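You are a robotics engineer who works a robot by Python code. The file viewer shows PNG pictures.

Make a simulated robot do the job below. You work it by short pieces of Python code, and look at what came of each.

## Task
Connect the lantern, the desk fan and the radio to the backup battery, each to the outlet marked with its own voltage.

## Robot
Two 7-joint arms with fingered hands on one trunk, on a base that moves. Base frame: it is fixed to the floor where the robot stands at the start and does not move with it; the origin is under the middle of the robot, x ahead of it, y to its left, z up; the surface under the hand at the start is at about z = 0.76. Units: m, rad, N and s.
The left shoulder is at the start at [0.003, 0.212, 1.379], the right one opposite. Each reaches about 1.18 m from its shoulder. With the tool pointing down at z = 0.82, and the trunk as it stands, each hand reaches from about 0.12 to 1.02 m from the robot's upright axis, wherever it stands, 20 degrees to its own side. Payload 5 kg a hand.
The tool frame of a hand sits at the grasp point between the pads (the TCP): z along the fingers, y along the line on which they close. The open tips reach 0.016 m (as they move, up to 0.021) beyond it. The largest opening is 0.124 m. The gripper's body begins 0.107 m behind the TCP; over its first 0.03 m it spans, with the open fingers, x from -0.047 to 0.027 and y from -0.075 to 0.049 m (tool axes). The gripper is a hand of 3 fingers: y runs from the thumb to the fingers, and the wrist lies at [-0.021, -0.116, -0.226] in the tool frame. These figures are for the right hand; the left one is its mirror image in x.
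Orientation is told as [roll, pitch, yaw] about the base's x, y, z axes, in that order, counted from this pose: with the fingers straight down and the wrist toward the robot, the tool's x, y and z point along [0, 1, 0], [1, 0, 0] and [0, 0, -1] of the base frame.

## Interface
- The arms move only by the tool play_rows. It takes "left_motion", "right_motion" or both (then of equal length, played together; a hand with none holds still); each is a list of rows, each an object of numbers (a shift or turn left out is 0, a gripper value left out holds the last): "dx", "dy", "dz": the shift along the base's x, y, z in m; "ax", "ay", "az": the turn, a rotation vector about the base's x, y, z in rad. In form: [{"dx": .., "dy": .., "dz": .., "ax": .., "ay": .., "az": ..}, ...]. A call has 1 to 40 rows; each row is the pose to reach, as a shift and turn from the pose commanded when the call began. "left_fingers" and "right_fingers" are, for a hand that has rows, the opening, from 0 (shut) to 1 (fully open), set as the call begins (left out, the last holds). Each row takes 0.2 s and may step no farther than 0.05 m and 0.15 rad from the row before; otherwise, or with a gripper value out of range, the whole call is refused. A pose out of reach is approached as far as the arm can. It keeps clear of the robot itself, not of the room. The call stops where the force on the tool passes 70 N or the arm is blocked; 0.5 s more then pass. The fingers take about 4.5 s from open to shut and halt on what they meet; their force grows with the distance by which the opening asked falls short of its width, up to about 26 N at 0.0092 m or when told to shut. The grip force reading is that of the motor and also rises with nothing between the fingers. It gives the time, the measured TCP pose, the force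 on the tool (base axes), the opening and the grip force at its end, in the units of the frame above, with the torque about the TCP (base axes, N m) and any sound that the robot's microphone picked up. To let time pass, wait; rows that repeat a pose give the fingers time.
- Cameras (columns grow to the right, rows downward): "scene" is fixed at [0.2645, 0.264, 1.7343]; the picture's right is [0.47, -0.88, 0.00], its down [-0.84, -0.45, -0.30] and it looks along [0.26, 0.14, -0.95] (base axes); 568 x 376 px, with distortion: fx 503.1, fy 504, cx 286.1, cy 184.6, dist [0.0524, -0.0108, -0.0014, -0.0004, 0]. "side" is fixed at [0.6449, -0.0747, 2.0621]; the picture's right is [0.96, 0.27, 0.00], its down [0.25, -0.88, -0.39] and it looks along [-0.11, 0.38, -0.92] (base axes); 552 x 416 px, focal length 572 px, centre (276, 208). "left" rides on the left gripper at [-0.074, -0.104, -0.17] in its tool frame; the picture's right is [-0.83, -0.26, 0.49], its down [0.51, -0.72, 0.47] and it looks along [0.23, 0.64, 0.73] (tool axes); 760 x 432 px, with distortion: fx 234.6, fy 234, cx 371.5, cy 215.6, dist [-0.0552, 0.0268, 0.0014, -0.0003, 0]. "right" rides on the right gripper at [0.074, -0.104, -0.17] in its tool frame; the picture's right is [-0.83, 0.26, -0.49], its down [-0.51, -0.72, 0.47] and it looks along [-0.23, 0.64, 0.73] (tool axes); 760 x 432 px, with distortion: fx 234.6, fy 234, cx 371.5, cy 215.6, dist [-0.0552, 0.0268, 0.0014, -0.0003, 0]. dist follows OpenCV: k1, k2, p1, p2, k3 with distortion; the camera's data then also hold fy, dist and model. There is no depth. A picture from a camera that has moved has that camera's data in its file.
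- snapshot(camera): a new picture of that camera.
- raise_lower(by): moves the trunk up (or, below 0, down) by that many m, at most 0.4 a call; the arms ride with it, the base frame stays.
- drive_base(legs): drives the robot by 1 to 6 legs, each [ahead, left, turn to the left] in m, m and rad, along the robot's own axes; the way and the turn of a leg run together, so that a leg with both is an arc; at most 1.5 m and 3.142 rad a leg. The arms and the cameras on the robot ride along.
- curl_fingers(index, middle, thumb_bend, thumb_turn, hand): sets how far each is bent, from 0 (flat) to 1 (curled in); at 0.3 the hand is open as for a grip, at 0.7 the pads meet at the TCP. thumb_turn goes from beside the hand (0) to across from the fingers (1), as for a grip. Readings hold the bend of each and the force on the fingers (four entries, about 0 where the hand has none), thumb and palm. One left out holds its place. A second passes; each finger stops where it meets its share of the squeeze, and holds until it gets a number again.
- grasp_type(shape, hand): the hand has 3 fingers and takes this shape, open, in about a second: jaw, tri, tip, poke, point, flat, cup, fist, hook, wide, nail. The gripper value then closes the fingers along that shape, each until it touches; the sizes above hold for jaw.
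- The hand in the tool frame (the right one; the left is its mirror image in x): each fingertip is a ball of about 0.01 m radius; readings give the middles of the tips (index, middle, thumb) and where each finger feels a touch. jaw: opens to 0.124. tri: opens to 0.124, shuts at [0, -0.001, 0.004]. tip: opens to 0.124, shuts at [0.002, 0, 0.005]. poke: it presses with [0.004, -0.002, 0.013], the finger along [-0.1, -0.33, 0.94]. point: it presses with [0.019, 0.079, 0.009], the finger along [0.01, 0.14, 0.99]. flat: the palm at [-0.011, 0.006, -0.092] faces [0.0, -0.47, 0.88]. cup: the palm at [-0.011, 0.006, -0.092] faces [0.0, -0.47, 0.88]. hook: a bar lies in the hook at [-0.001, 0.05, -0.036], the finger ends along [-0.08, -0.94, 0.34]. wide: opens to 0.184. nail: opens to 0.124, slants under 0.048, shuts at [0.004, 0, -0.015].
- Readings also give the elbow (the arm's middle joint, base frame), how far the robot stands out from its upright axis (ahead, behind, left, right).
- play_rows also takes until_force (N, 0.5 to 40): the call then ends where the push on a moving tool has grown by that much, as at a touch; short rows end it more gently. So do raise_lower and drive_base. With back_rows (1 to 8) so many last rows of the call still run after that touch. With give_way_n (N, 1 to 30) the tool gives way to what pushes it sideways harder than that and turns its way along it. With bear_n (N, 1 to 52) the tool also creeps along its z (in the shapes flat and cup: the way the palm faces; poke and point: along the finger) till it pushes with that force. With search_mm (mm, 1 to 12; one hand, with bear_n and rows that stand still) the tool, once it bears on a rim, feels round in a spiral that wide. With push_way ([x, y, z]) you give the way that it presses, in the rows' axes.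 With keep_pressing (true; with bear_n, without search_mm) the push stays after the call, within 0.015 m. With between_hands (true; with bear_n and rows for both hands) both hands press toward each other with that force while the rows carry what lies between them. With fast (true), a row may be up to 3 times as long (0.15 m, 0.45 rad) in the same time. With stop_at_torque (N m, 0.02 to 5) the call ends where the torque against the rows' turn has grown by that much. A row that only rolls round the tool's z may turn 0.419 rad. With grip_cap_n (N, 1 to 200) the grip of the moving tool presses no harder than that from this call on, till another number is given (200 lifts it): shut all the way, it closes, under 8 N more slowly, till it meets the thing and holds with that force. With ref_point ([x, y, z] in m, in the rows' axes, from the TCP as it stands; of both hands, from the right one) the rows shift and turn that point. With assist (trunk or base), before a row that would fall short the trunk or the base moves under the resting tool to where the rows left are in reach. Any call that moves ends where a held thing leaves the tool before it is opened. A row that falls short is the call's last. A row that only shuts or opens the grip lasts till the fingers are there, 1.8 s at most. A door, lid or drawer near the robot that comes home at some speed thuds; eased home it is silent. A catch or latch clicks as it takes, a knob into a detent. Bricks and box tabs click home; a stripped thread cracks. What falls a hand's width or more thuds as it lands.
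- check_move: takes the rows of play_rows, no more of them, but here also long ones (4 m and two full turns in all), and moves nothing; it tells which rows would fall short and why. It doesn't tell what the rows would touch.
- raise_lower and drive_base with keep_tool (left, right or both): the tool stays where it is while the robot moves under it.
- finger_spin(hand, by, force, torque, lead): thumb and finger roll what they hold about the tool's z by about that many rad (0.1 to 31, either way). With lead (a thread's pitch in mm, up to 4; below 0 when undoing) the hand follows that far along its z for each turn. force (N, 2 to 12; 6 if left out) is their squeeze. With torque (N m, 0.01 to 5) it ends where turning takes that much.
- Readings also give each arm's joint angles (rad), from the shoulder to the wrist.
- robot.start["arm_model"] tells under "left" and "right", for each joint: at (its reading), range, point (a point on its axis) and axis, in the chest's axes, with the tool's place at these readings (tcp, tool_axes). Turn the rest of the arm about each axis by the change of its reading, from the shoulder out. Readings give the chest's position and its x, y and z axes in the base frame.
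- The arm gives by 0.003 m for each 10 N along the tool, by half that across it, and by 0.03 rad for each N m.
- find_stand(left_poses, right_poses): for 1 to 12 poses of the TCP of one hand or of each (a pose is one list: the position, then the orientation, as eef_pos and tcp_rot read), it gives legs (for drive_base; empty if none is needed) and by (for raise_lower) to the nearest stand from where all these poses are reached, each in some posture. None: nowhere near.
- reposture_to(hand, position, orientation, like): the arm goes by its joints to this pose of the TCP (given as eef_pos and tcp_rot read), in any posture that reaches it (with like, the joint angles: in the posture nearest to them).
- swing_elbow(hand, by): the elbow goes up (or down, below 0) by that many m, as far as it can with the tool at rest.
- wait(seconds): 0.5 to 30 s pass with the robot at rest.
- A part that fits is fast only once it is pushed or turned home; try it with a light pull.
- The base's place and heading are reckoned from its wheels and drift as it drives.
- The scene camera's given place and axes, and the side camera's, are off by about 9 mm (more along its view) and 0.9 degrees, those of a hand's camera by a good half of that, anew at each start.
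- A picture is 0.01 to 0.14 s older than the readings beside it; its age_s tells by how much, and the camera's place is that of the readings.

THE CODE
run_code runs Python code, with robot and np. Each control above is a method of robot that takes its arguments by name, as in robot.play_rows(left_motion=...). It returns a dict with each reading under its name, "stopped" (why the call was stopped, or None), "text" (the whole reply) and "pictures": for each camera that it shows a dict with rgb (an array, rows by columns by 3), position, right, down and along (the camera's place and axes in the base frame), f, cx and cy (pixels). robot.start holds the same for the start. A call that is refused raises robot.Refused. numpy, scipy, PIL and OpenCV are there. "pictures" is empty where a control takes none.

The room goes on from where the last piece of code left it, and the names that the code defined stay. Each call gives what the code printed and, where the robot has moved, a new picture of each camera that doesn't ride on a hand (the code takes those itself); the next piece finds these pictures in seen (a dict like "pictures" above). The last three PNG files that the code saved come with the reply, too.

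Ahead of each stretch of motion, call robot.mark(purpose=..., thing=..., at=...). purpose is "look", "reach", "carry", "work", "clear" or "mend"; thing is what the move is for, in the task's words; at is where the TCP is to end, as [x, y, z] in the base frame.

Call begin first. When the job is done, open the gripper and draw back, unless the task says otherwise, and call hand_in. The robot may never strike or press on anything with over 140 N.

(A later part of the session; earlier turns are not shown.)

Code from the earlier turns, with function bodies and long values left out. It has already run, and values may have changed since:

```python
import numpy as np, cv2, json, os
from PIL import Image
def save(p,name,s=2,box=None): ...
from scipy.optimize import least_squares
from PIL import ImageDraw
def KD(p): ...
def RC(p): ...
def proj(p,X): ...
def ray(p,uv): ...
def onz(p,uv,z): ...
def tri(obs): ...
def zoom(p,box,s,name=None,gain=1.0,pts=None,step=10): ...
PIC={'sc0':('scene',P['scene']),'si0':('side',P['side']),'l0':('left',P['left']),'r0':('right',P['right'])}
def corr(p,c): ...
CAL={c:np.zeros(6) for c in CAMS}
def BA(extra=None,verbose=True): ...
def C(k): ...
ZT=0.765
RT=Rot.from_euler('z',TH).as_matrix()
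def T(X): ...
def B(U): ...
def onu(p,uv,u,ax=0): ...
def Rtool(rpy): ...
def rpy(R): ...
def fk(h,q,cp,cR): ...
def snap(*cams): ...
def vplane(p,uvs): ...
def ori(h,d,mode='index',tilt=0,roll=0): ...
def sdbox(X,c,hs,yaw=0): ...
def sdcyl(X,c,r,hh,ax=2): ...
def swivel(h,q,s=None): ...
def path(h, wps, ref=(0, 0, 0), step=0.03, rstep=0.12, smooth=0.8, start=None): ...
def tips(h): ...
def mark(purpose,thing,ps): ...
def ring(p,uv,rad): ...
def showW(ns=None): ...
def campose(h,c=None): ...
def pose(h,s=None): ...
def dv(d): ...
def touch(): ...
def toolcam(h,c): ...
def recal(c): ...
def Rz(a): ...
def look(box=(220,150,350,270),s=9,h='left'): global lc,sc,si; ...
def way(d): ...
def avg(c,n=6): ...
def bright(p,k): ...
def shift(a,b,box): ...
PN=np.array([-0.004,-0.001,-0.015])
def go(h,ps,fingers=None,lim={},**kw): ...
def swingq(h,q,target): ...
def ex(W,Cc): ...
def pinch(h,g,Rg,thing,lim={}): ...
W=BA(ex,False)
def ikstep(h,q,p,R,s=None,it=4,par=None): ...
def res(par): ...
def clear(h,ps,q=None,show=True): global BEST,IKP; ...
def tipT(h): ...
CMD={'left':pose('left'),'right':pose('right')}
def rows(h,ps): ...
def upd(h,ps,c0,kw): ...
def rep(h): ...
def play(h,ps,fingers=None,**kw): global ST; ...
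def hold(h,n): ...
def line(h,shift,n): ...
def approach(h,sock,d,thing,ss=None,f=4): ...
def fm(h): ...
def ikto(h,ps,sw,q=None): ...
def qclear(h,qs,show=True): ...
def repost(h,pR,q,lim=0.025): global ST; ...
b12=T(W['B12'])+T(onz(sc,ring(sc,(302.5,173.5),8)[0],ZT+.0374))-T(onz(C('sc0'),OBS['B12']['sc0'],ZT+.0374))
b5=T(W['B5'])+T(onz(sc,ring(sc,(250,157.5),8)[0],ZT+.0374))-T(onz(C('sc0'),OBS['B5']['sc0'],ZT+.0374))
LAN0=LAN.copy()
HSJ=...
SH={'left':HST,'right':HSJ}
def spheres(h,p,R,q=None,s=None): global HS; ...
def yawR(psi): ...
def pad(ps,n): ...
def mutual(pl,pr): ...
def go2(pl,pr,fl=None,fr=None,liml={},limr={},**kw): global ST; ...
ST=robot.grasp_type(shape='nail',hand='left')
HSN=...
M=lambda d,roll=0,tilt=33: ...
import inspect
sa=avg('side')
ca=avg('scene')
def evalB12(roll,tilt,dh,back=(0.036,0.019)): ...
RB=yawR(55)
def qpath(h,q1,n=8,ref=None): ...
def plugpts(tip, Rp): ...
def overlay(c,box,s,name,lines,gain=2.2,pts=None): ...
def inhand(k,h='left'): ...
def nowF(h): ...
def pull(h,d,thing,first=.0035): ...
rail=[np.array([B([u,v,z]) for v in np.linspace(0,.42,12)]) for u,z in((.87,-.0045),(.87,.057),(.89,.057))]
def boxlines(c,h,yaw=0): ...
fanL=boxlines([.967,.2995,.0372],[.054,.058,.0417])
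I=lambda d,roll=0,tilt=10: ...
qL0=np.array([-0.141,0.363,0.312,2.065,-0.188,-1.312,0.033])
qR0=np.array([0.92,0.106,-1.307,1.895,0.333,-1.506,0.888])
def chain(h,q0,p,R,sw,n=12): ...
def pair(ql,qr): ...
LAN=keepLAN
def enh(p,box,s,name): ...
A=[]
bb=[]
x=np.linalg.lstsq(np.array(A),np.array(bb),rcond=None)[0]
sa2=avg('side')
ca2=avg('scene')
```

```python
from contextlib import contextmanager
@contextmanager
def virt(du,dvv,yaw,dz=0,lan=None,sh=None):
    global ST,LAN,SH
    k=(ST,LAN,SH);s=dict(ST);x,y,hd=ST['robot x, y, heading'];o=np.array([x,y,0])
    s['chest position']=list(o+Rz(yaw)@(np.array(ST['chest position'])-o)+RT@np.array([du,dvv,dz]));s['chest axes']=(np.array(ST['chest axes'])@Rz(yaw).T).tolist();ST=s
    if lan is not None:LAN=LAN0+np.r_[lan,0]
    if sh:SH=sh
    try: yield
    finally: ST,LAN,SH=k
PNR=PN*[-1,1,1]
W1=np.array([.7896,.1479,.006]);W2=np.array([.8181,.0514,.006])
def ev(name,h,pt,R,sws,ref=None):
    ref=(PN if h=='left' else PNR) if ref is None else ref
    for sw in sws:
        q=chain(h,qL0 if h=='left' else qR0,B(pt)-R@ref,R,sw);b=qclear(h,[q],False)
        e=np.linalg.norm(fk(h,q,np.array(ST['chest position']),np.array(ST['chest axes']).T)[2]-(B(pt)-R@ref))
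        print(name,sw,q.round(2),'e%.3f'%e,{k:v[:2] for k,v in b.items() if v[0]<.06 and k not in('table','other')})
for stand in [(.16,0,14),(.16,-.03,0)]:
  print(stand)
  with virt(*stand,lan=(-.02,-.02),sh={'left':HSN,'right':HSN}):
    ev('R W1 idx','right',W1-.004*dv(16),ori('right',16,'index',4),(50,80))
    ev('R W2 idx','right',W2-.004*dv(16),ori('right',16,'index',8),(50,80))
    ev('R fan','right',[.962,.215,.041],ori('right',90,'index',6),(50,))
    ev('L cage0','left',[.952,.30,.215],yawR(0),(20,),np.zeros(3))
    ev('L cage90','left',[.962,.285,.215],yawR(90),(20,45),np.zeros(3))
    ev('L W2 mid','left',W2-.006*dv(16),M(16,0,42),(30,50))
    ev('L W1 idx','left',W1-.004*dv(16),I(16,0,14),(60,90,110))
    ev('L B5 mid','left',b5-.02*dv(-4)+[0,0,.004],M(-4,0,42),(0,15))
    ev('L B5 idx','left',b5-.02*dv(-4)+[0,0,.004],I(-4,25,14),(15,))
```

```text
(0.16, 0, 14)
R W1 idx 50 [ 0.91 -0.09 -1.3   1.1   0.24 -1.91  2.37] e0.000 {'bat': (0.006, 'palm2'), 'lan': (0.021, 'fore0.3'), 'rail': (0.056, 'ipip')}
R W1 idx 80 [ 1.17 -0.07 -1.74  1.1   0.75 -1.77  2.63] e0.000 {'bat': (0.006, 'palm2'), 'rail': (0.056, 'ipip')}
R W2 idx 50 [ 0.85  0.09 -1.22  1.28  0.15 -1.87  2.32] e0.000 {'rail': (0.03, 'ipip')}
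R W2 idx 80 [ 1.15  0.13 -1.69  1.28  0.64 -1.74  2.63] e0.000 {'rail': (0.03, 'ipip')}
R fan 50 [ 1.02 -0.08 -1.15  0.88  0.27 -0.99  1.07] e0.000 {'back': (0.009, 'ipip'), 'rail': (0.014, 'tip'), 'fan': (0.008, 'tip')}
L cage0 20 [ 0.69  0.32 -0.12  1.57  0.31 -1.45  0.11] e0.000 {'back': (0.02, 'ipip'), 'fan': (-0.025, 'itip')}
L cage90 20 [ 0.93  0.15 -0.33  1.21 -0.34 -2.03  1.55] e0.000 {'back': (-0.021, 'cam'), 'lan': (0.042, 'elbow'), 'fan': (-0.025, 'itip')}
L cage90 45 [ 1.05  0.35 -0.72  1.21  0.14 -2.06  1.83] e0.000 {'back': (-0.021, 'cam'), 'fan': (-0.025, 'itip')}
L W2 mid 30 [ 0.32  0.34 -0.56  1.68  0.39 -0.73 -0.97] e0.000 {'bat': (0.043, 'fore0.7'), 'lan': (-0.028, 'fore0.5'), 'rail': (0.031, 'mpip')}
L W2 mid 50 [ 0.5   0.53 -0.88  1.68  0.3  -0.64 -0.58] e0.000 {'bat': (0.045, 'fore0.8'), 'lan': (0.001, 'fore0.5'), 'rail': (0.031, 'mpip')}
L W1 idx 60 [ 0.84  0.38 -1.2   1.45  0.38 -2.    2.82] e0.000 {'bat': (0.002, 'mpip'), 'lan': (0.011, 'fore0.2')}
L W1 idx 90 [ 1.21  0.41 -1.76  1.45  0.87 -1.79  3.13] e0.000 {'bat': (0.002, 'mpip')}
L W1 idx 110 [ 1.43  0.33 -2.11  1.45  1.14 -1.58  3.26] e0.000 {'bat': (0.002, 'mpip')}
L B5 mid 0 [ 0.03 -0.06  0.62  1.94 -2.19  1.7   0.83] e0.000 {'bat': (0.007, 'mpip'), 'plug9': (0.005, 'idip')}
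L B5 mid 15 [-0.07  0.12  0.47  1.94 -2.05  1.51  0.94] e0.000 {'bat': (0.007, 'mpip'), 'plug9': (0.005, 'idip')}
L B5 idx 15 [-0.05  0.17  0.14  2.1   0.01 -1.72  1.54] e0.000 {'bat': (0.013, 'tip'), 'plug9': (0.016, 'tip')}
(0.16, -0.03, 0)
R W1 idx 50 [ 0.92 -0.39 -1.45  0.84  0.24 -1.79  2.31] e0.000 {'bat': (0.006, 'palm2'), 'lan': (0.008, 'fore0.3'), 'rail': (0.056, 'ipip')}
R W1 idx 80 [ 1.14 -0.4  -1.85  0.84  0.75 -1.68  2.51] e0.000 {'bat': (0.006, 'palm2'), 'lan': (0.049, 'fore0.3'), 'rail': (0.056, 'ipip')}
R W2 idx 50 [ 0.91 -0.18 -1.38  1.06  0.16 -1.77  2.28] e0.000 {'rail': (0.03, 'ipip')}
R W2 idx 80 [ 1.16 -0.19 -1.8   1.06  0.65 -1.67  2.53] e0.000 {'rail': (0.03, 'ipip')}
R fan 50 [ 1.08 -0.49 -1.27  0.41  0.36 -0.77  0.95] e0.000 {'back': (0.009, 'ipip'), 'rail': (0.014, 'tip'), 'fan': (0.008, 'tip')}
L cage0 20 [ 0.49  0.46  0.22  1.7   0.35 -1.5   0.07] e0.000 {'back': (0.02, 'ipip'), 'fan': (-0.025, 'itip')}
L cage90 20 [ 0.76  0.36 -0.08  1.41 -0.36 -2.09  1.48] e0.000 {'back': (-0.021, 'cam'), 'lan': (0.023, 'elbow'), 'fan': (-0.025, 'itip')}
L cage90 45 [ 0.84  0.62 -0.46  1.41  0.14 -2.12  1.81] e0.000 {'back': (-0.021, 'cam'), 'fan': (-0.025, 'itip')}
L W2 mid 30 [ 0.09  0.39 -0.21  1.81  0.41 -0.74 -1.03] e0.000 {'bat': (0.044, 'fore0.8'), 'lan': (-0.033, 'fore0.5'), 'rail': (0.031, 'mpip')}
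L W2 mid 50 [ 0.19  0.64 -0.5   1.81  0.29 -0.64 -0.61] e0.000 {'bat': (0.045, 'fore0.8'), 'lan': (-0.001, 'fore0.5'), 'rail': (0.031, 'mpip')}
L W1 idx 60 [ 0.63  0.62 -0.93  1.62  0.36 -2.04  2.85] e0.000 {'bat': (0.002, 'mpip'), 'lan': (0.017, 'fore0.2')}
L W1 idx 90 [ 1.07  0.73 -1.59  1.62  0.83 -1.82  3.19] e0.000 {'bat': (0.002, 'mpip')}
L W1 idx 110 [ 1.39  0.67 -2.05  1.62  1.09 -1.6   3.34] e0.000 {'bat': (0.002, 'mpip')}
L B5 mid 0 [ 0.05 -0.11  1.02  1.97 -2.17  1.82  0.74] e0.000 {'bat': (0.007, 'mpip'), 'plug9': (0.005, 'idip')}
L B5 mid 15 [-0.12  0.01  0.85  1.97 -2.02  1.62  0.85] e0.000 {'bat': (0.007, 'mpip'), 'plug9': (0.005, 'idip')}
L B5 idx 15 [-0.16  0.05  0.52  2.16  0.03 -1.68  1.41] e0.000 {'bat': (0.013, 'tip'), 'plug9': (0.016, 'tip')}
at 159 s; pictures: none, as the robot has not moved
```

```python
def CG(psi,tilt=25,pitch=0): # left hand on the cage: leaning to its own left by tilt
    return ori('left',psi-90,'index',tilt=tilt,roll=-pitch)
print((RT.T@CG(0)).round(2))
tl=T(CMD['left'][0]+CMD['left'][1]@PN);tr=T(CMD['right'][0])
Rl=CMD['left'][1]
pl=path('left',[(tl+[-.016,-.002,.035],Rl),(tl+[-.025,.003,.08],M(5,-10)),((0.59,0.245,0.19),CG(-55,5)),((0.62,0.25,0.29),CG(-12,20))],ref=PN,start=CMD['left'],step=.03,rstep=.125,smooth=.6)
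pl=[CMD['left']]+pl
pr=path('right',[(tr+[0,-.003,.03],RB),((0.705,0.15,0.165),yawR(35)),((0.68,0.05,0.175),yawR(-15)),((0.65,0.0,0.15),yawR(-70))],start=CMD['right'],step=.035,rstep=.135)
ql=clear('left',pl);qr=clear('right',pr);n=max(len(pl),len(pr));mutual(pad(pl,n),pad(pr,n))
for f in(.33,.66,1):
    with virt(.15*f,0,10*f,sh={'left':HSJ,'right':HSJ}):
        for h,q in(('left',ql),('right',qr)):
            b=qclear(h,[q],False);print(f,h,T(fk(h,q,np.array(ST['chest position']),np.array(ST['chest axes']).T)[2]),{k:v[:2] for k,v in b.items() if v[0]<.1 and k!='other'})
```

```text
[[-0.    1.    0.  ]
 [ 0.91  0.   -0.42]
 [-0.42 -0.   -0.91]]
19 rows {'table': (0.03, 'itip', 0), 'bat': (0.007, 'mdip', 0), 'lan': (0.028, 'imcp', 0), 'plug9': (0.007, 'tip', 0), 'other': (0.003, 'palm', 8)} q [ 0.5   0.01  0.67  2.11  0.44 -2.   -0.26] sw -13 [0.2593 0.1818 0.1794] j6min -2.00
19 rows {'table': (0.03, 'itip', 0), 'bat': (0.007, 'mdip', 0), 'lan': (0.028, 'imcp', 0), 'plug9': (0.007, 'tip', 0), 'other': (0.003, 'palm', 8)} q [ 0.28  0.37  0.44  2.11  0.78 -1.74  0.13] sw 15 [0.1988 0.3597 0.1823] j6min -1.78
19 rows {'bat': (0.01, 'itip', 0), 'other': (0.046, 'ttip', 0)} q [ 1.04 -0.02 -1.26  1.41  0.3  -2.08  2.05] sw 53 [ 0.3368 -0.2593  0.3318] j6min -2.08
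19 rows {'bat': (0.01, 'itip', 0), 'lan': (0.043, 'fore0.5', 18), 'other': (0.046, 'ttip', 0)} q [ 0.82 -0.13 -0.97  1.41 -0.15 -2.1   1.74] sw 30 [ 0.2823 -0.1973  0.2652] j6min -2.10
mutual (0.048, 'mpip', 'ttip', 0)
0.33 left [0.6548 0.2837 0.2745] {}
0.33 right [0.6984 0.0374 0.15  ] {'bat': (0.094, 'ttip'), 'lan': (0.028, 'fore0.3')}
0.66 left [0.6869 0.3181 0.2745] {}
0.66 right [0.7446 0.0746 0.15  ] {'bat': (0.064, 'ttip'), 'lan': (0.034, 'fore0.2')}
1 left [0.718  0.3523 0.2745] {'wall': (0.086, 'wrist'), 'radio': (0.085, 'mpip')}
1 right [0.79   0.1127 0.15  ] {'bat': (0.047, 'ttip'), 'lan': (0.05, 'fore0.2'), 'rail': (0.083, 'itip')}
at 159 s; pictures: none, as the robot has not moved
```

```python
pr=path('right',[(tr+[0,-.003,.03],RB),((0.705,0.15,0.17),yawR(35)),((0.68,0.06,0.185),yawR(-10)),((0.65,0.0,0.175),yawR(-50))],start=CMD['right'],step=.035,rstep=.125)
mark('clear','yellow plug and backup battery',pl)
go2(pl,pr,liml=dict(bat=.004,plug9=.004),limr=dict(bat=0))
le,ri=avg('left'),avg('right');PIC['f0']=le;PIC['r13']=ri;ca3=avg('scene');sa3=avg('side')
zoom(ca3,(225,135,335,215),10,'a.png',gain=1.5)
zoom(le,(150,0,610,432),2,'b.png',gain=1.5)
zoom(sa3,(200,130,400,350),5,'c.png',gain=1.5)
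```

```text
19 rows {'table': (0.03, 'itip', 0), 'bat': (0.007, 'mdip', 0), 'lan': (0.028, 'imcp', 0), 'plug9': (0.007, 'tip', 0), 'other': (0.003, 'palm', 8)} q [ 0.5   0.01  0.67  2.11  0.44 -2.   -0.26] sw -13 [0.2593 0.1818 0.1794] j6min -2.00
19 rows {'table': (0.03, 'itip', 0), 'bat': (0.007, 'mdip', 0), 'lan': (0.028, 'imcp', 0), 'plug9': (0.007, 'tip', 0), 'other': (0.003, 'palm', 8)} q [ 0.28  0.37  0.44  2.11  0.78 -1.74  0.13] sw 15 [0.1988 0.3597 0.1823] j6min -1.78
19 rows {'bat': (0.011, 'itip', 0), 'other': (0.046, 'ttip', 0)} q [ 1.1   0.08 -1.33  1.57  0.35 -1.95  1.82] sw 59 [ 0.3418 -0.3082  0.353 ] j6min -1.95
19 rows {'bat': (0.011, 'itip', 0), 'other': (0.046, 'ttip', 0)} q [ 0.84 -0.03 -1.01  1.57 -0.07 -1.99  1.49] sw 35 [ 0.281  -0.2425  0.2658] j6min -1.99
mutual (0.048, 'mpip', 'ttip', 0)
left t 164.4 stop  | mid [0.6209 0.2506 0.2895] F [-0.6 -0.4 -0.1] open 0.0227 [0.0, 0.0, 0.1, 0.0, 0.1, 0.0]
  q [0.283, 0.356, 0.445, 2.108, 0.77, -1.749, 0.115] sw 14 [0.2    0.3549 0.1813]
  err [ 0.0005  0.0009 -0.0012] [-0.0013 -0.0012 -0.0004]
right t 164.4 stop  | mid [0.6525 0.0047 0.1662] F [-0.3 -0.1 -0.1] open 0.0365 [0.0, 0.0, 0.1, 0.0, 0.0, 0.0]
  q [1.079, 0.075, -1.314, 1.566, 0.307, -1.946, 1.803] sw 57 [ 0.3379 -0.3044  0.3448]
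  err [-0.0006  0.0014 -0.0043] [-0.0015 -0.0036  0.0032]
at 164 s; pictures: scene, side, a.png, b.png, c.png
```

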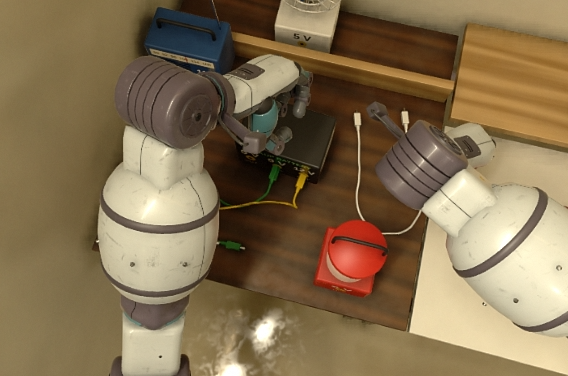

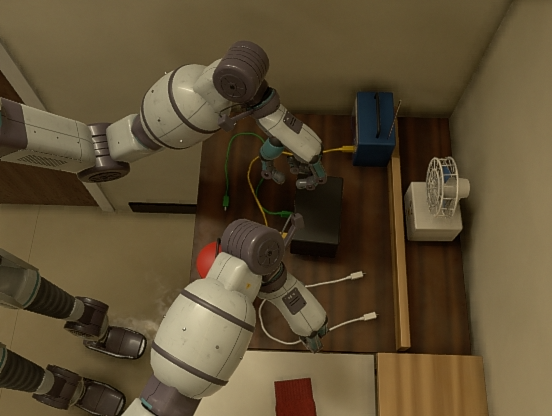

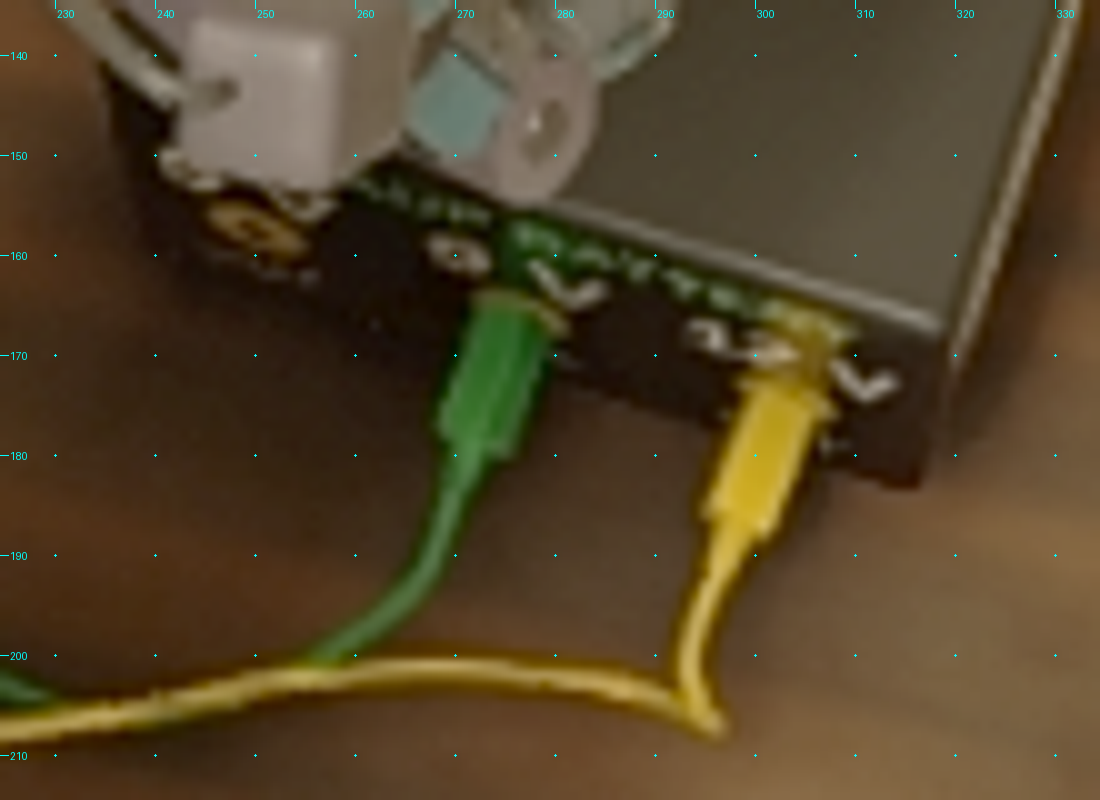

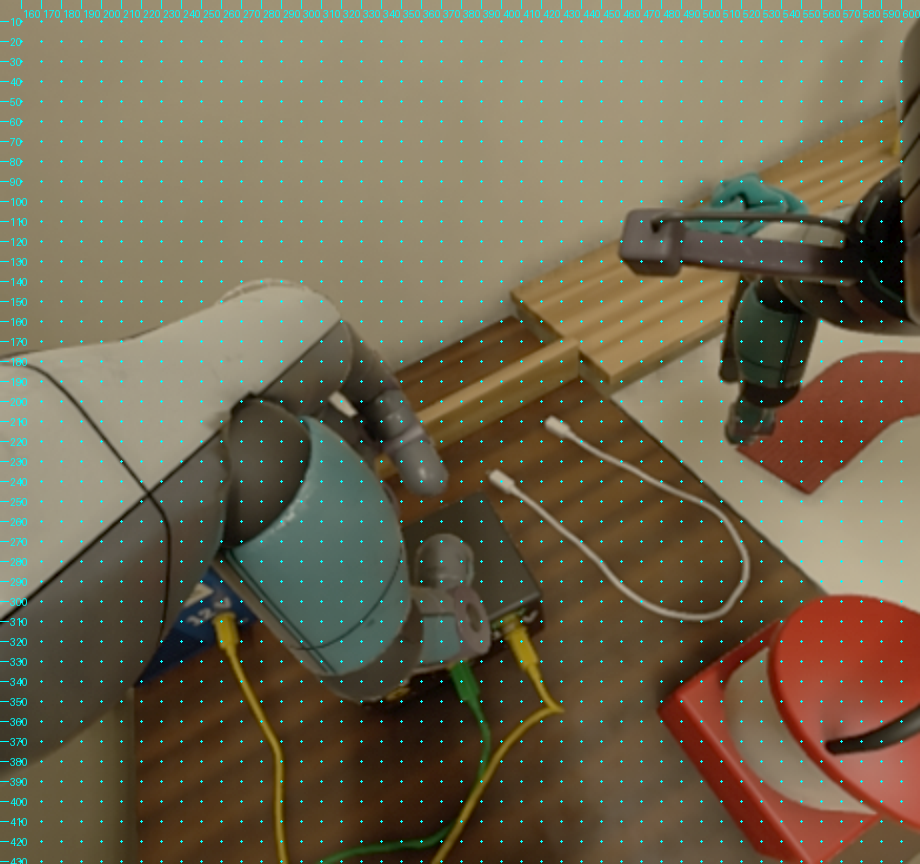

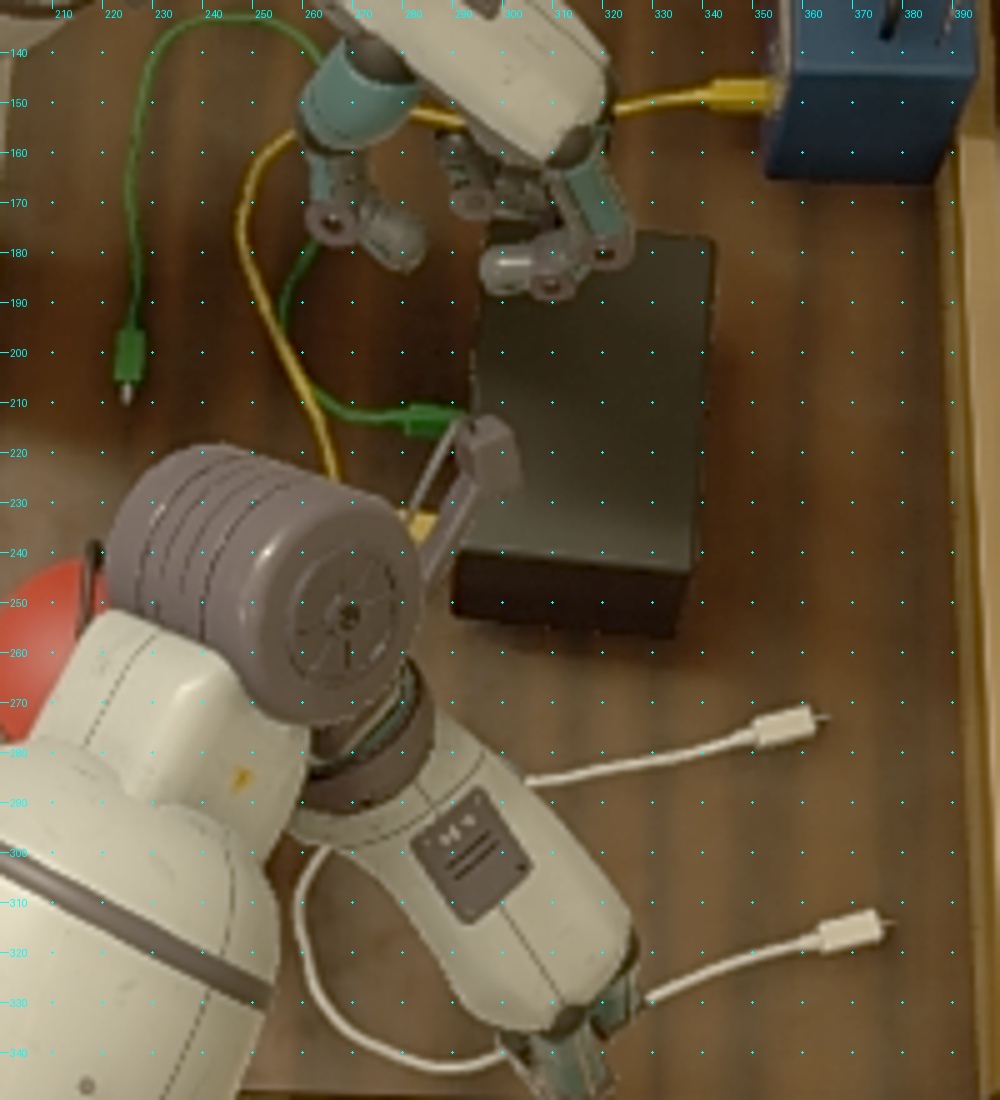

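```python
robot.mark(purpose='reach',thing='desk fan',at=[float(x) for x in B([.952,.30,.222])])
ST=robot.grasp_type(shape='jaw',hand='left');ST=robot.grasp_type(shape='nail',hand='right')
SH={'left':HSJ,'right':HSN}
ST=robot.drive_base(legs=[[0.147,0.03,0.175]])
print(ST['text'])
for h in('left','right'):CMD[h]=pose(h);rep(h)
le,ri=avg('left'),avg('right');PIC['f1']=le;PIC['r14']=ri;ca4=avg('scene');sa4=avg('side')
W1[2]=W2[2]=.0015
K=[W1,W2,np.array([.9126,.2993,.0373]),b5,b12,np.array([.934,.298,.18])]
overlay(le,(150,60,610,432),3,'a.png',rail+fanL,gain=1.5,pts=[proj(le,B(x)) for x in K])
overlay(ri,(100,60,560,432),3,'b.png',rail+fanL,gain=1.5,pts=[proj(ri,B(x)) for x in K])
```

```text
time: 168.2
left_eef_pos: [0.615, 0.5185, 1.0396]
left_tcp_rot: [-0.348, -0.002, 0.2]
left_force: [0.1, -0.2, -0.1]
left_moment: [0.0, -0.02, 0.0]
left_opening: 0.1178
left_finger_force: 0.1
left_shape: jaw
left_bend: [0.3, 0.3, 0.34, 0.97]
left_finger forces: [0.0, 0.1, 0.0, 0.0, 0.0, 0.1]
left_fingertips: [[-0.008, 0.0707, 0.0038], [0.0161, 0.0719, 0.0055], [-0.0003, -0.0715, 0.0025]]
left_joint angles: [0.283, 0.358, 0.445, 2.108, 0.771, -1.749, 0.115]
left_elbow: [0.1878, 0.4503, 0.9479]
right_eef_pos: [0.7425, 0.3022, 0.9357]
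right_tcp_rot: [0.002, -0.005, -0.459]
right_force: [-0.7, 0.5, -0.3]
right_moment: [0.01, -0.03, 0.04]
right_opening: 0.1111
right_finger_force: 0.1
right_shape: nail
right_bend: [0.32, 0.93, 0.34, 0.98]
right_finger forces: [0.0, 0.0, 0.1, 0.1, 0.1, 0.0]
right_fingertips: [[-0.0001, 0.0662, 0.0054], [-0.0129, -0.0043, -0.0571], [-0.0003, -0.0724, 0.0027]]
right_joint angles: [1.079, 0.075, -1.314, 1.566, 0.307, -1.946, 1.803]
right_elbow: [0.5759, -0.1023, 1.1074]
trunk travel left (down, up): [-0.563, 0.001]
robot x, y, heading: [0.1471, 0.0426, 0.165]
stands out: [0.7, 0.26, 0.56, 0.292]
chest position: [0.1301, 0.0395, 1.3801]
chest axes: [[0.9792, 0.1633, -0.1208], [-0.1645, 0.9864, 0.0], [0.1192, 0.0199, 0.9927]]
stops so far: 1
left t 168.2 stop  | mid [0.7228 0.3494 0.2725] F [ 0.  -0.2 -0.1] open 0.1178 [0.0, 0.1, 0.0, 0.0, 0.0, 0.1]
  q [0.283, 0.358, 0.445, 2.108, 0.771, -1.749, 0.115] sw 15 [0.2903 0.3892 0.181 ]
right t 168.2 stop  | mid [0.7905 0.1147 0.1679] F [-0.6  0.7 -0.3] open 0.1111 [0.0, 0.0, 0.1, 0.1, 0.1, 0.0]
  q [1.079, 0.075, -1.314, 1.566, 0.307, -1.946, 1.803] sw 57 [ 0.5348 -0.2393  0.3442]
at 169 s; pictures: scene, side, a.png, b.png
```

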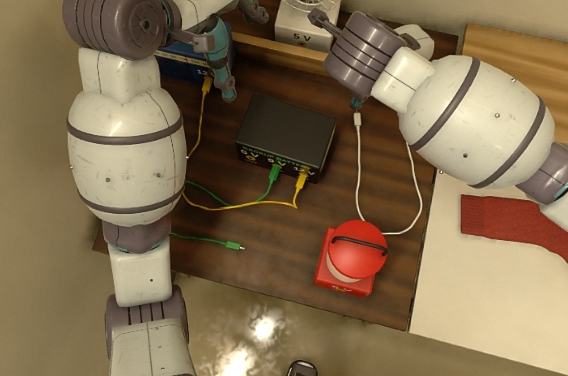

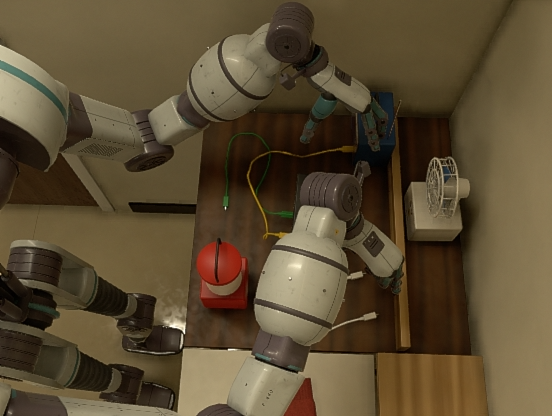

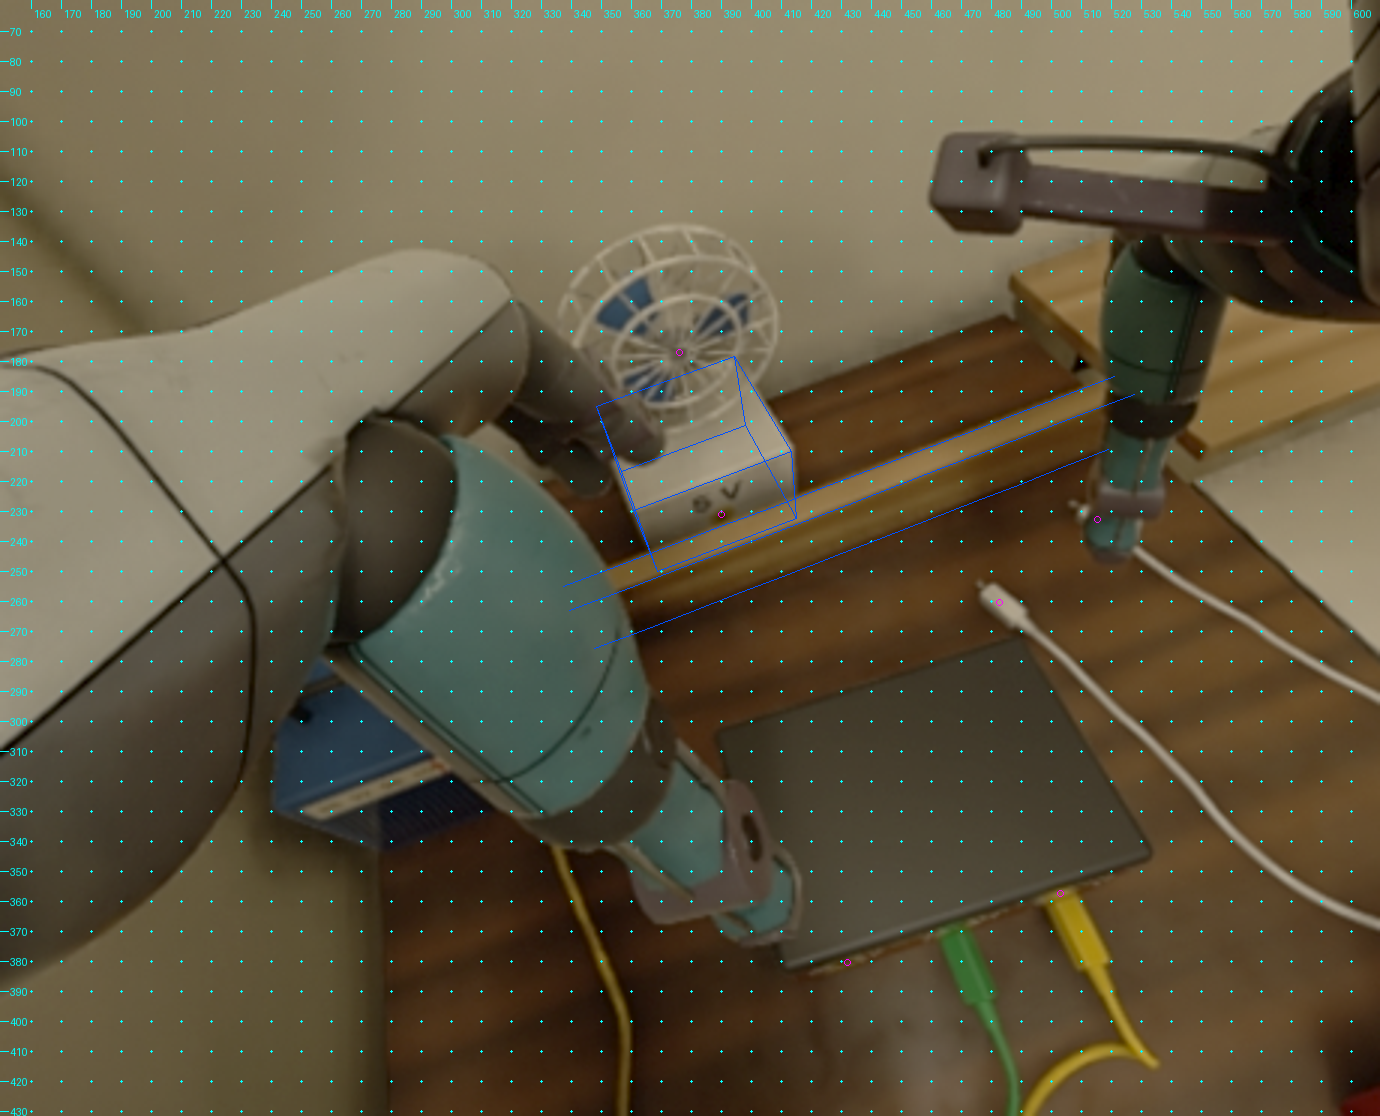

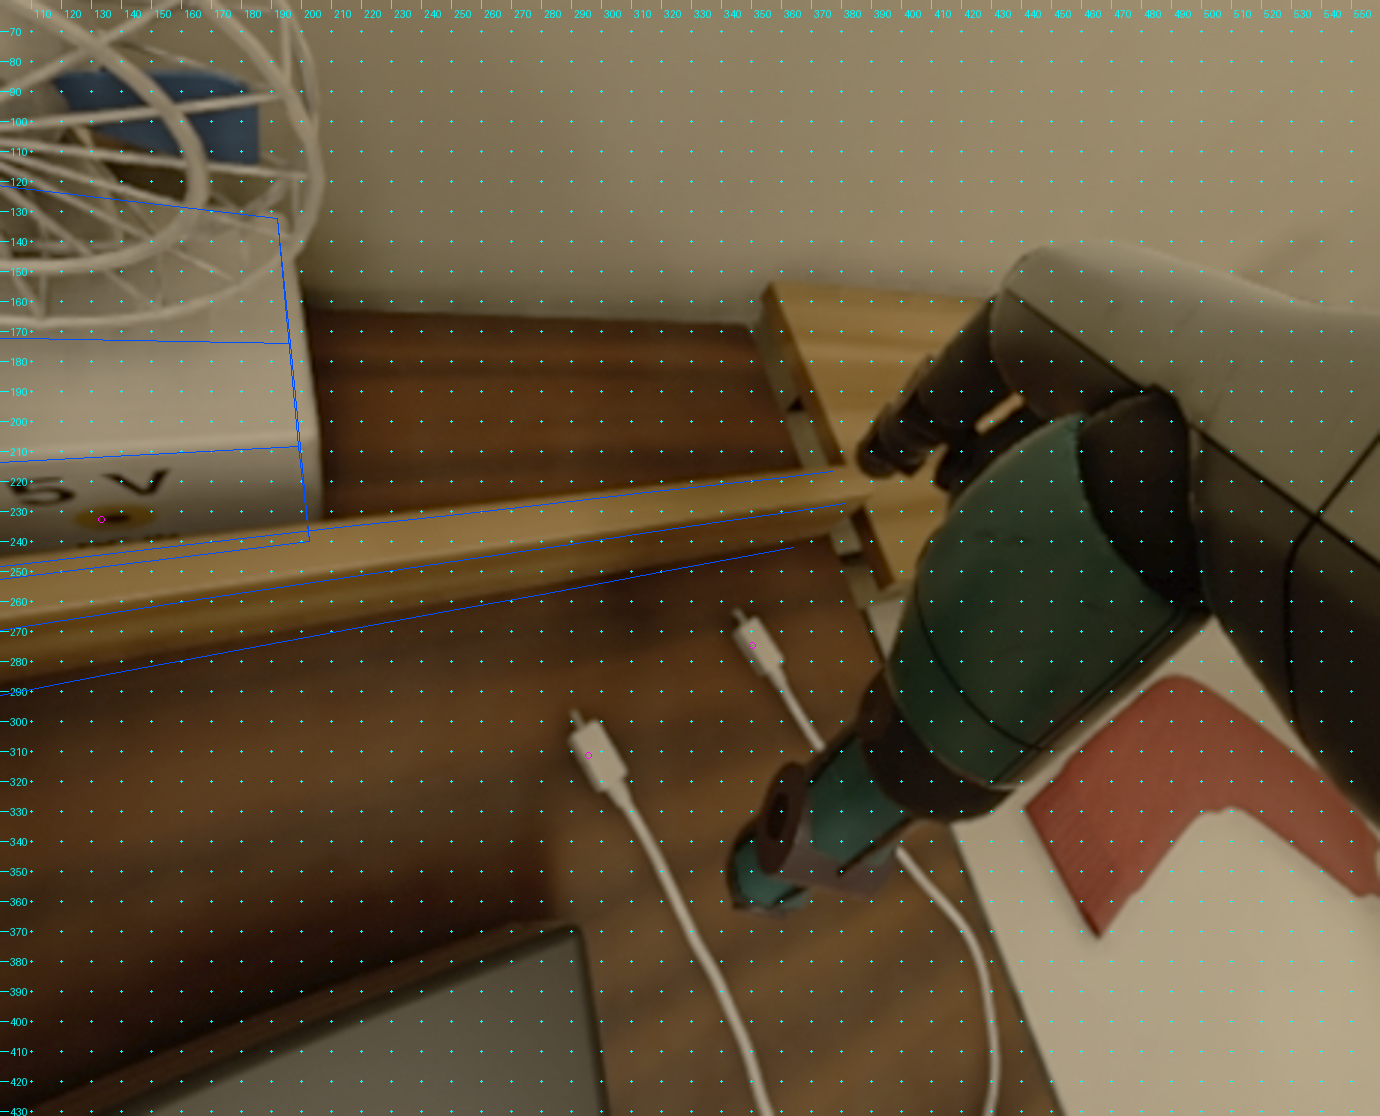

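```python
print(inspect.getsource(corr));print(CAL);print(W);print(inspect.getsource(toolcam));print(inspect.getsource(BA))
FS=np.array([.9126,.2993,.0373])
KP={'W1':W1,'W2':W2,'FS':FS,'b5':b5,'b12':b12,'hub':np.array([.934,.298,.18]),'L':np.array([0.4757,0.1534,0.037])}
def tiles(items,name,r=14,s=8,ncol=6):
    ims=[]
    for k,n in items:
        c=PIC[k];uv=proj(c,B(KP[n]));x,y=int(uv[0]),int(uv[1])
        im=zoom(c,(x-r,y-r,x+r,y+r),s,None,gain=1.8,pts=[uv]);ImageDraw.Draw(im).text((60,2*r*s-12),k+' '+n,fill=(255,255,0));ims.append(np.array(im))
    while len(ims)%ncol:ims.append(ims[0]*0)
    Image.fromarray(np.vstack([np.hstack(ims[i:i+ncol]) for i in range(0,len(ims),ncol)])).save(name)
items=[('r2','b5'),('r2','b12'),('r2','L'),('r4','b5'),('r4','b12'),('r4','hub'),('r6','W2'),('r6','b12'),('r12','W1'),('r12','W2'),('r13','W1'),('r13','W2'),('r13','FS'),('r13','hub'),('r14','W1'),('r14','W2'),('r14','FS'),('r14','hub'),('f0','W1'),('f0','W2'),('f1','W1'),('f1','FS'),('f1','hub'),('r1','L')]
tiles(items,'a.png')
```

```text
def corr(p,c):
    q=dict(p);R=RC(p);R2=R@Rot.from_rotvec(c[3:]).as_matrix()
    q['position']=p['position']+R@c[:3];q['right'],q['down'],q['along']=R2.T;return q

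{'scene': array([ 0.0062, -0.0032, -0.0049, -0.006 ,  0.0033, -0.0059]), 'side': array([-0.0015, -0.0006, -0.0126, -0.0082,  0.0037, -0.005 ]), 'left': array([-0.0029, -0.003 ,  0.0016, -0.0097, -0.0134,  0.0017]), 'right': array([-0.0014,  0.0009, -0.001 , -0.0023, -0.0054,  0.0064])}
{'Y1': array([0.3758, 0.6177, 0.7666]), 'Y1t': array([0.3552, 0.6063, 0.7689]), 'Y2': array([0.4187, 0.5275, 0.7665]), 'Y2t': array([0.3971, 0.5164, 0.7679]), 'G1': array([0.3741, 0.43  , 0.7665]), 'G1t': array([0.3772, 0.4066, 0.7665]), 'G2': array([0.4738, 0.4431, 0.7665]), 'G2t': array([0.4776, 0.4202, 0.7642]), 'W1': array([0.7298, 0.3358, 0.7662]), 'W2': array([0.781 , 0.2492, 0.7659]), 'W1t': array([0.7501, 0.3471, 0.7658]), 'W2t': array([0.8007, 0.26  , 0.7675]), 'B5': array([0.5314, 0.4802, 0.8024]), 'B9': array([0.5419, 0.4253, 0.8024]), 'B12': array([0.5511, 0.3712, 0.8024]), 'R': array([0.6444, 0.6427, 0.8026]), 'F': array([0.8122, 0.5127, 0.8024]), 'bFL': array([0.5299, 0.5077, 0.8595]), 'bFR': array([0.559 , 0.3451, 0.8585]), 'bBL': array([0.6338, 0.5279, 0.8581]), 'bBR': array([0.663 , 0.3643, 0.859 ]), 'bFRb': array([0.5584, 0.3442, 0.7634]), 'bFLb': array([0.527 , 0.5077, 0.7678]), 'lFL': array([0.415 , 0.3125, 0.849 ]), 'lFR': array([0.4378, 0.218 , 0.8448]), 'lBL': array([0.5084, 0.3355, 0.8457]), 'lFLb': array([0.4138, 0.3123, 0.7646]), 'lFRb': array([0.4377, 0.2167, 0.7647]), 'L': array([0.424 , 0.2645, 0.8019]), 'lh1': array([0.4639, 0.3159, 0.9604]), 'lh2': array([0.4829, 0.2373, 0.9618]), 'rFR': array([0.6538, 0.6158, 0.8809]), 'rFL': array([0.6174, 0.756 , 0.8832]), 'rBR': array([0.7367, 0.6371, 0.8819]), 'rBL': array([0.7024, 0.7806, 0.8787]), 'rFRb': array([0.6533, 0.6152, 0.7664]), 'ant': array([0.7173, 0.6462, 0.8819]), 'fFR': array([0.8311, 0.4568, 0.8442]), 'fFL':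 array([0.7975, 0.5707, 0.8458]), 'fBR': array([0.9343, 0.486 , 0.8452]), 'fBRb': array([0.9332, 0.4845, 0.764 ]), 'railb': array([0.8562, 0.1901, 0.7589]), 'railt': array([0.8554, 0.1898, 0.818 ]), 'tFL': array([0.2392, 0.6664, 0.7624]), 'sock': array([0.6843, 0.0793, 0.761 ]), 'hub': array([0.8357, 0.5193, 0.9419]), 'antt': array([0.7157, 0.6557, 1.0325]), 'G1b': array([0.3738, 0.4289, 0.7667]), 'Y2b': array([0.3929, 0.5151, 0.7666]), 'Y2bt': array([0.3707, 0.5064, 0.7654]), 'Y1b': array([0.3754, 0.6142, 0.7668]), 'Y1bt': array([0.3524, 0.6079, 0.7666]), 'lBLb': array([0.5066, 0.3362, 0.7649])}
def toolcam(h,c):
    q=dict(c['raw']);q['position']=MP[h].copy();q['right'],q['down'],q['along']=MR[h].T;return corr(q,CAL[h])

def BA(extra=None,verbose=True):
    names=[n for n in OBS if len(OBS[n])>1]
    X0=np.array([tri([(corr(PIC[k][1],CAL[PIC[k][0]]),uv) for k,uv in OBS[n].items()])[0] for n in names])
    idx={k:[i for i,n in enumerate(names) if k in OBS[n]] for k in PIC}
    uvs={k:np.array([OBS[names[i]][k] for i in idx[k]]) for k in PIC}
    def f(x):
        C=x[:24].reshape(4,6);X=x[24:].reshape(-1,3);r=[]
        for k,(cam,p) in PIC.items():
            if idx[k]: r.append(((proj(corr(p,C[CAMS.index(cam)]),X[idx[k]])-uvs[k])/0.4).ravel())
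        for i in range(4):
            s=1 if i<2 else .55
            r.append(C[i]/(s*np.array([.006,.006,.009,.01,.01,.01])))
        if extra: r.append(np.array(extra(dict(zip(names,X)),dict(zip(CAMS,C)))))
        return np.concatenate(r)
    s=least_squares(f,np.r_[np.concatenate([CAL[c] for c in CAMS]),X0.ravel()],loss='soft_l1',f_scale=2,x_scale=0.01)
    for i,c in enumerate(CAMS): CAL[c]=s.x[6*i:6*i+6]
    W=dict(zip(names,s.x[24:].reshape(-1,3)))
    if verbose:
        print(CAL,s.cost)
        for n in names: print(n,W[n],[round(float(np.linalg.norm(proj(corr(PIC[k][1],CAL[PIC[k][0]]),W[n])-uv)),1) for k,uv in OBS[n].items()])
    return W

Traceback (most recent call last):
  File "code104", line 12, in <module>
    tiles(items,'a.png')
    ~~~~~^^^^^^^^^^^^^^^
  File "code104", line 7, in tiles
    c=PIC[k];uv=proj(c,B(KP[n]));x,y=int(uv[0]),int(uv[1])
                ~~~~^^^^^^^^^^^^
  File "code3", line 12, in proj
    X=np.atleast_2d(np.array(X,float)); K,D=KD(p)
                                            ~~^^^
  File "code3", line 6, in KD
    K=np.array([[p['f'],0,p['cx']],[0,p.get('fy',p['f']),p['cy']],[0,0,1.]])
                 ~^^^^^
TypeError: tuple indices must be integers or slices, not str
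at 169 s; pictures: none, as the robot has not moved
```

```python
def CC(k):
    c=PIC[k]
    cam,raw=(c if isinstance(c,tuple) else (c['cam'],c['raw']))
    q=corr(raw,CAL[cam]);q['raw']=raw;q['cam']=cam
    if not isinstance(c,tuple):q['rgb']=c['rgb']
    return q
KP['hub']=T(W['hub'])
def tiles(items,name,r=14,s=8,ncol=6):
    ims=[]
    for k,n in items:
        c=CC(k);uv=proj(c,B(KP[n]));x,y=int(uv[0]),int(uv[1])
        im=zoom(c,(x-r,y-r,x+r,y+r),s,None,gain=1.8,pts=[uv]);ImageDraw.Draw(im).text((60,2*r*s-12),k+' '+n,fill=(255,255,0));ims.append(np.array(im))
    while len(ims)%ncol:ims.append(ims[0]*0)
    Image.fromarray(np.vstack([np.hstack(ims[i:i+ncol]) for i in range(0,len(ims),ncol)])).save(name)
tiles(items,'a.png')
```

```text
at 169 s; pictures: a.png
```

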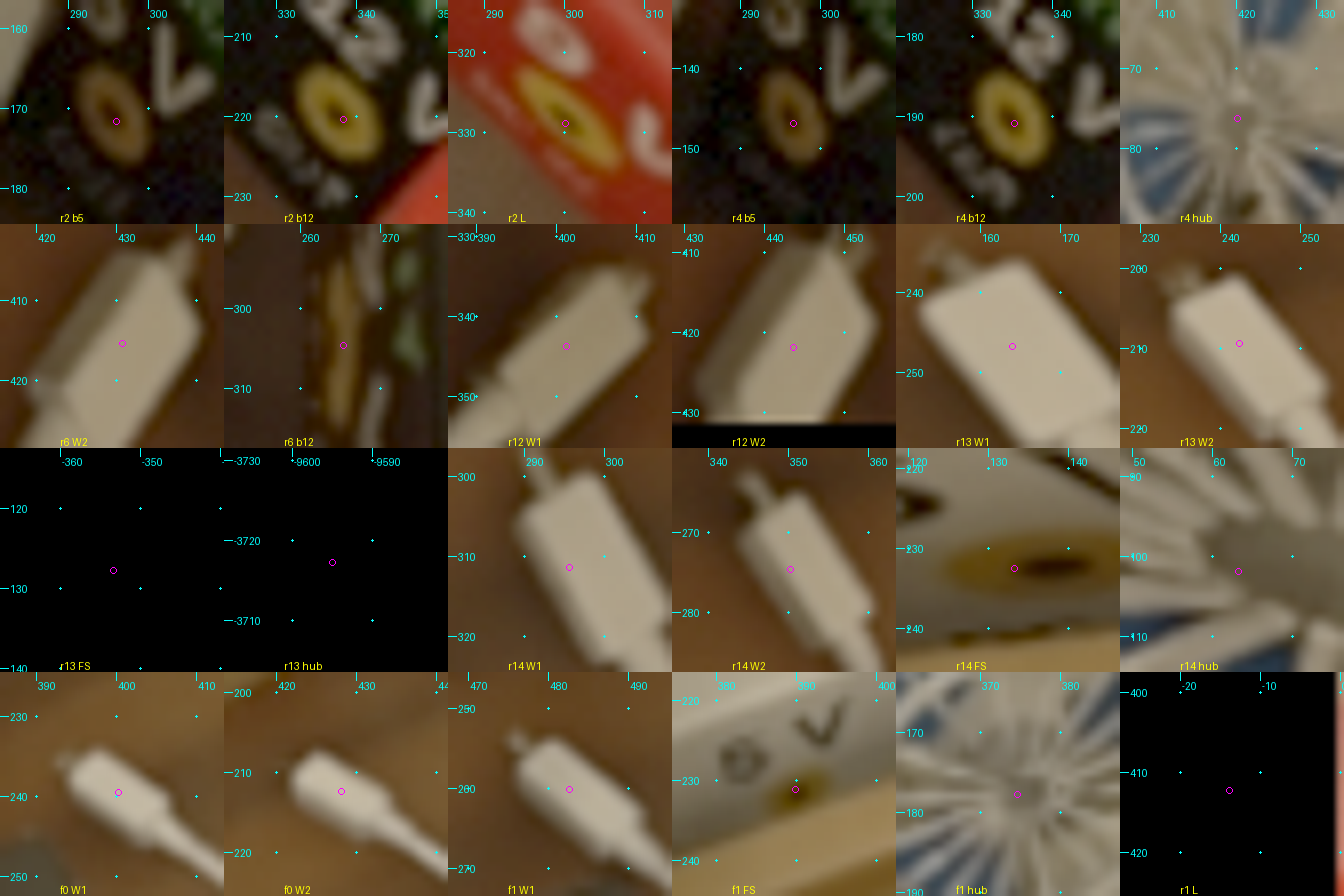

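```python
O_=[('r2','b5',295.5,170.6),('r2','b12',336.7,219.7),('r2','L',299.3,328.2),('r4','b5',296.6,146.0),('r4','b12',334.1,190.1),('r4','hub',420.2,76.3),('r6','W2',430,416),('r6','b12',265.3,304.3),('r12','W1',401.3,344.2),('r12','W2',443,421.8),('r13','W1',165,247.5),('r13','W2',243.3,210.3),
('r14','W1',298.3,311.7),('r14','W2',352.3,274.8),('r14','FS',138.3,232.2),('r14','hub',68.5,100.5),('f1','W1',483.5,260.4),('f1','FS',390,231.6),('f1','hub',375.3,177)]
C0=np.array([.8,.2,0])
def drift(X,x):return C0+Rz(np.degrees(x[2]))@(X-C0)+[x[0],x[1],0]
def f(x):
    r=[]
    for k,n,a,b in O_:
        c=CC(k);cal=x[:6] if c['cam']=='right' else CAL['left'];X=KP[n]
        if k in('r14','f1'):X=drift(X,x[6:])
        r+=list((proj(corr(c['raw'],cal),B(X))-[a,b])/.6)
    return np.r_[r,(x[:6]-CAL['right'])/[.002,.002,.003,.005,.005,.005],x[6:]/[.005,.005,.004]]
s=least_squares(f,np.r_[CAL['right'],0,0,0],x_scale=.001);print(s.x,(s.fun*.6).round(1))
CAL['right']=s.x[:6];DR=s.x[6:]
def circ(c,r,ax=0):
    a=np.linspace(0,2*np.pi,40);return [B(np.array(c)+r*np.array([0,np.cos(t),np.sin(t)])) for t in a]
hb=drift(KP['hub'],DR);print(hb)
cage=lambda h:[circ(h+[.004,0,0],.063),circ(h+[.038,0,0],.063),circ(h+[.075,0,0],.021)]
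overlay(CC('f1'),(325,125,425,245),9,'a.png',cage(hb),gain=1.2)
overlay(sa4,(395,145,480,245),10,'b.png',cage(KP['hub']),gain=1.2)
overlay(CC('r14'),(0,0,260,260),4,'c.png',cage(hb)[:2],gain=1.4)
```

```text
[-0.0007  0.0013 -0.0003 -0.0027 -0.0075  0.0063 -0.0003 -0.0022 -0.0027] [ 0.6  0.6  1.7  0.4  0.6  0.5  0.1  0.6  1.3  0.5  0.2 -0.5  0.8 -0.5 -0.3 -0.  -0.  -0.5  0.7  0.3 -1.2 -1.2 -1.  -1.2 -1.2 -0.8 -0.7 -0.3 -2.1 -0.4  0.7
  1.4  0.3 -0.4  1.  -0.9  0.7  0.3  0.2  0.1  0.1 -0.  -0.2 -0.  -0.  -0.3 -0.4]
[0.937  0.2976 0.1769]
at 169 s; pictures: a.png, b.png, c.png
```

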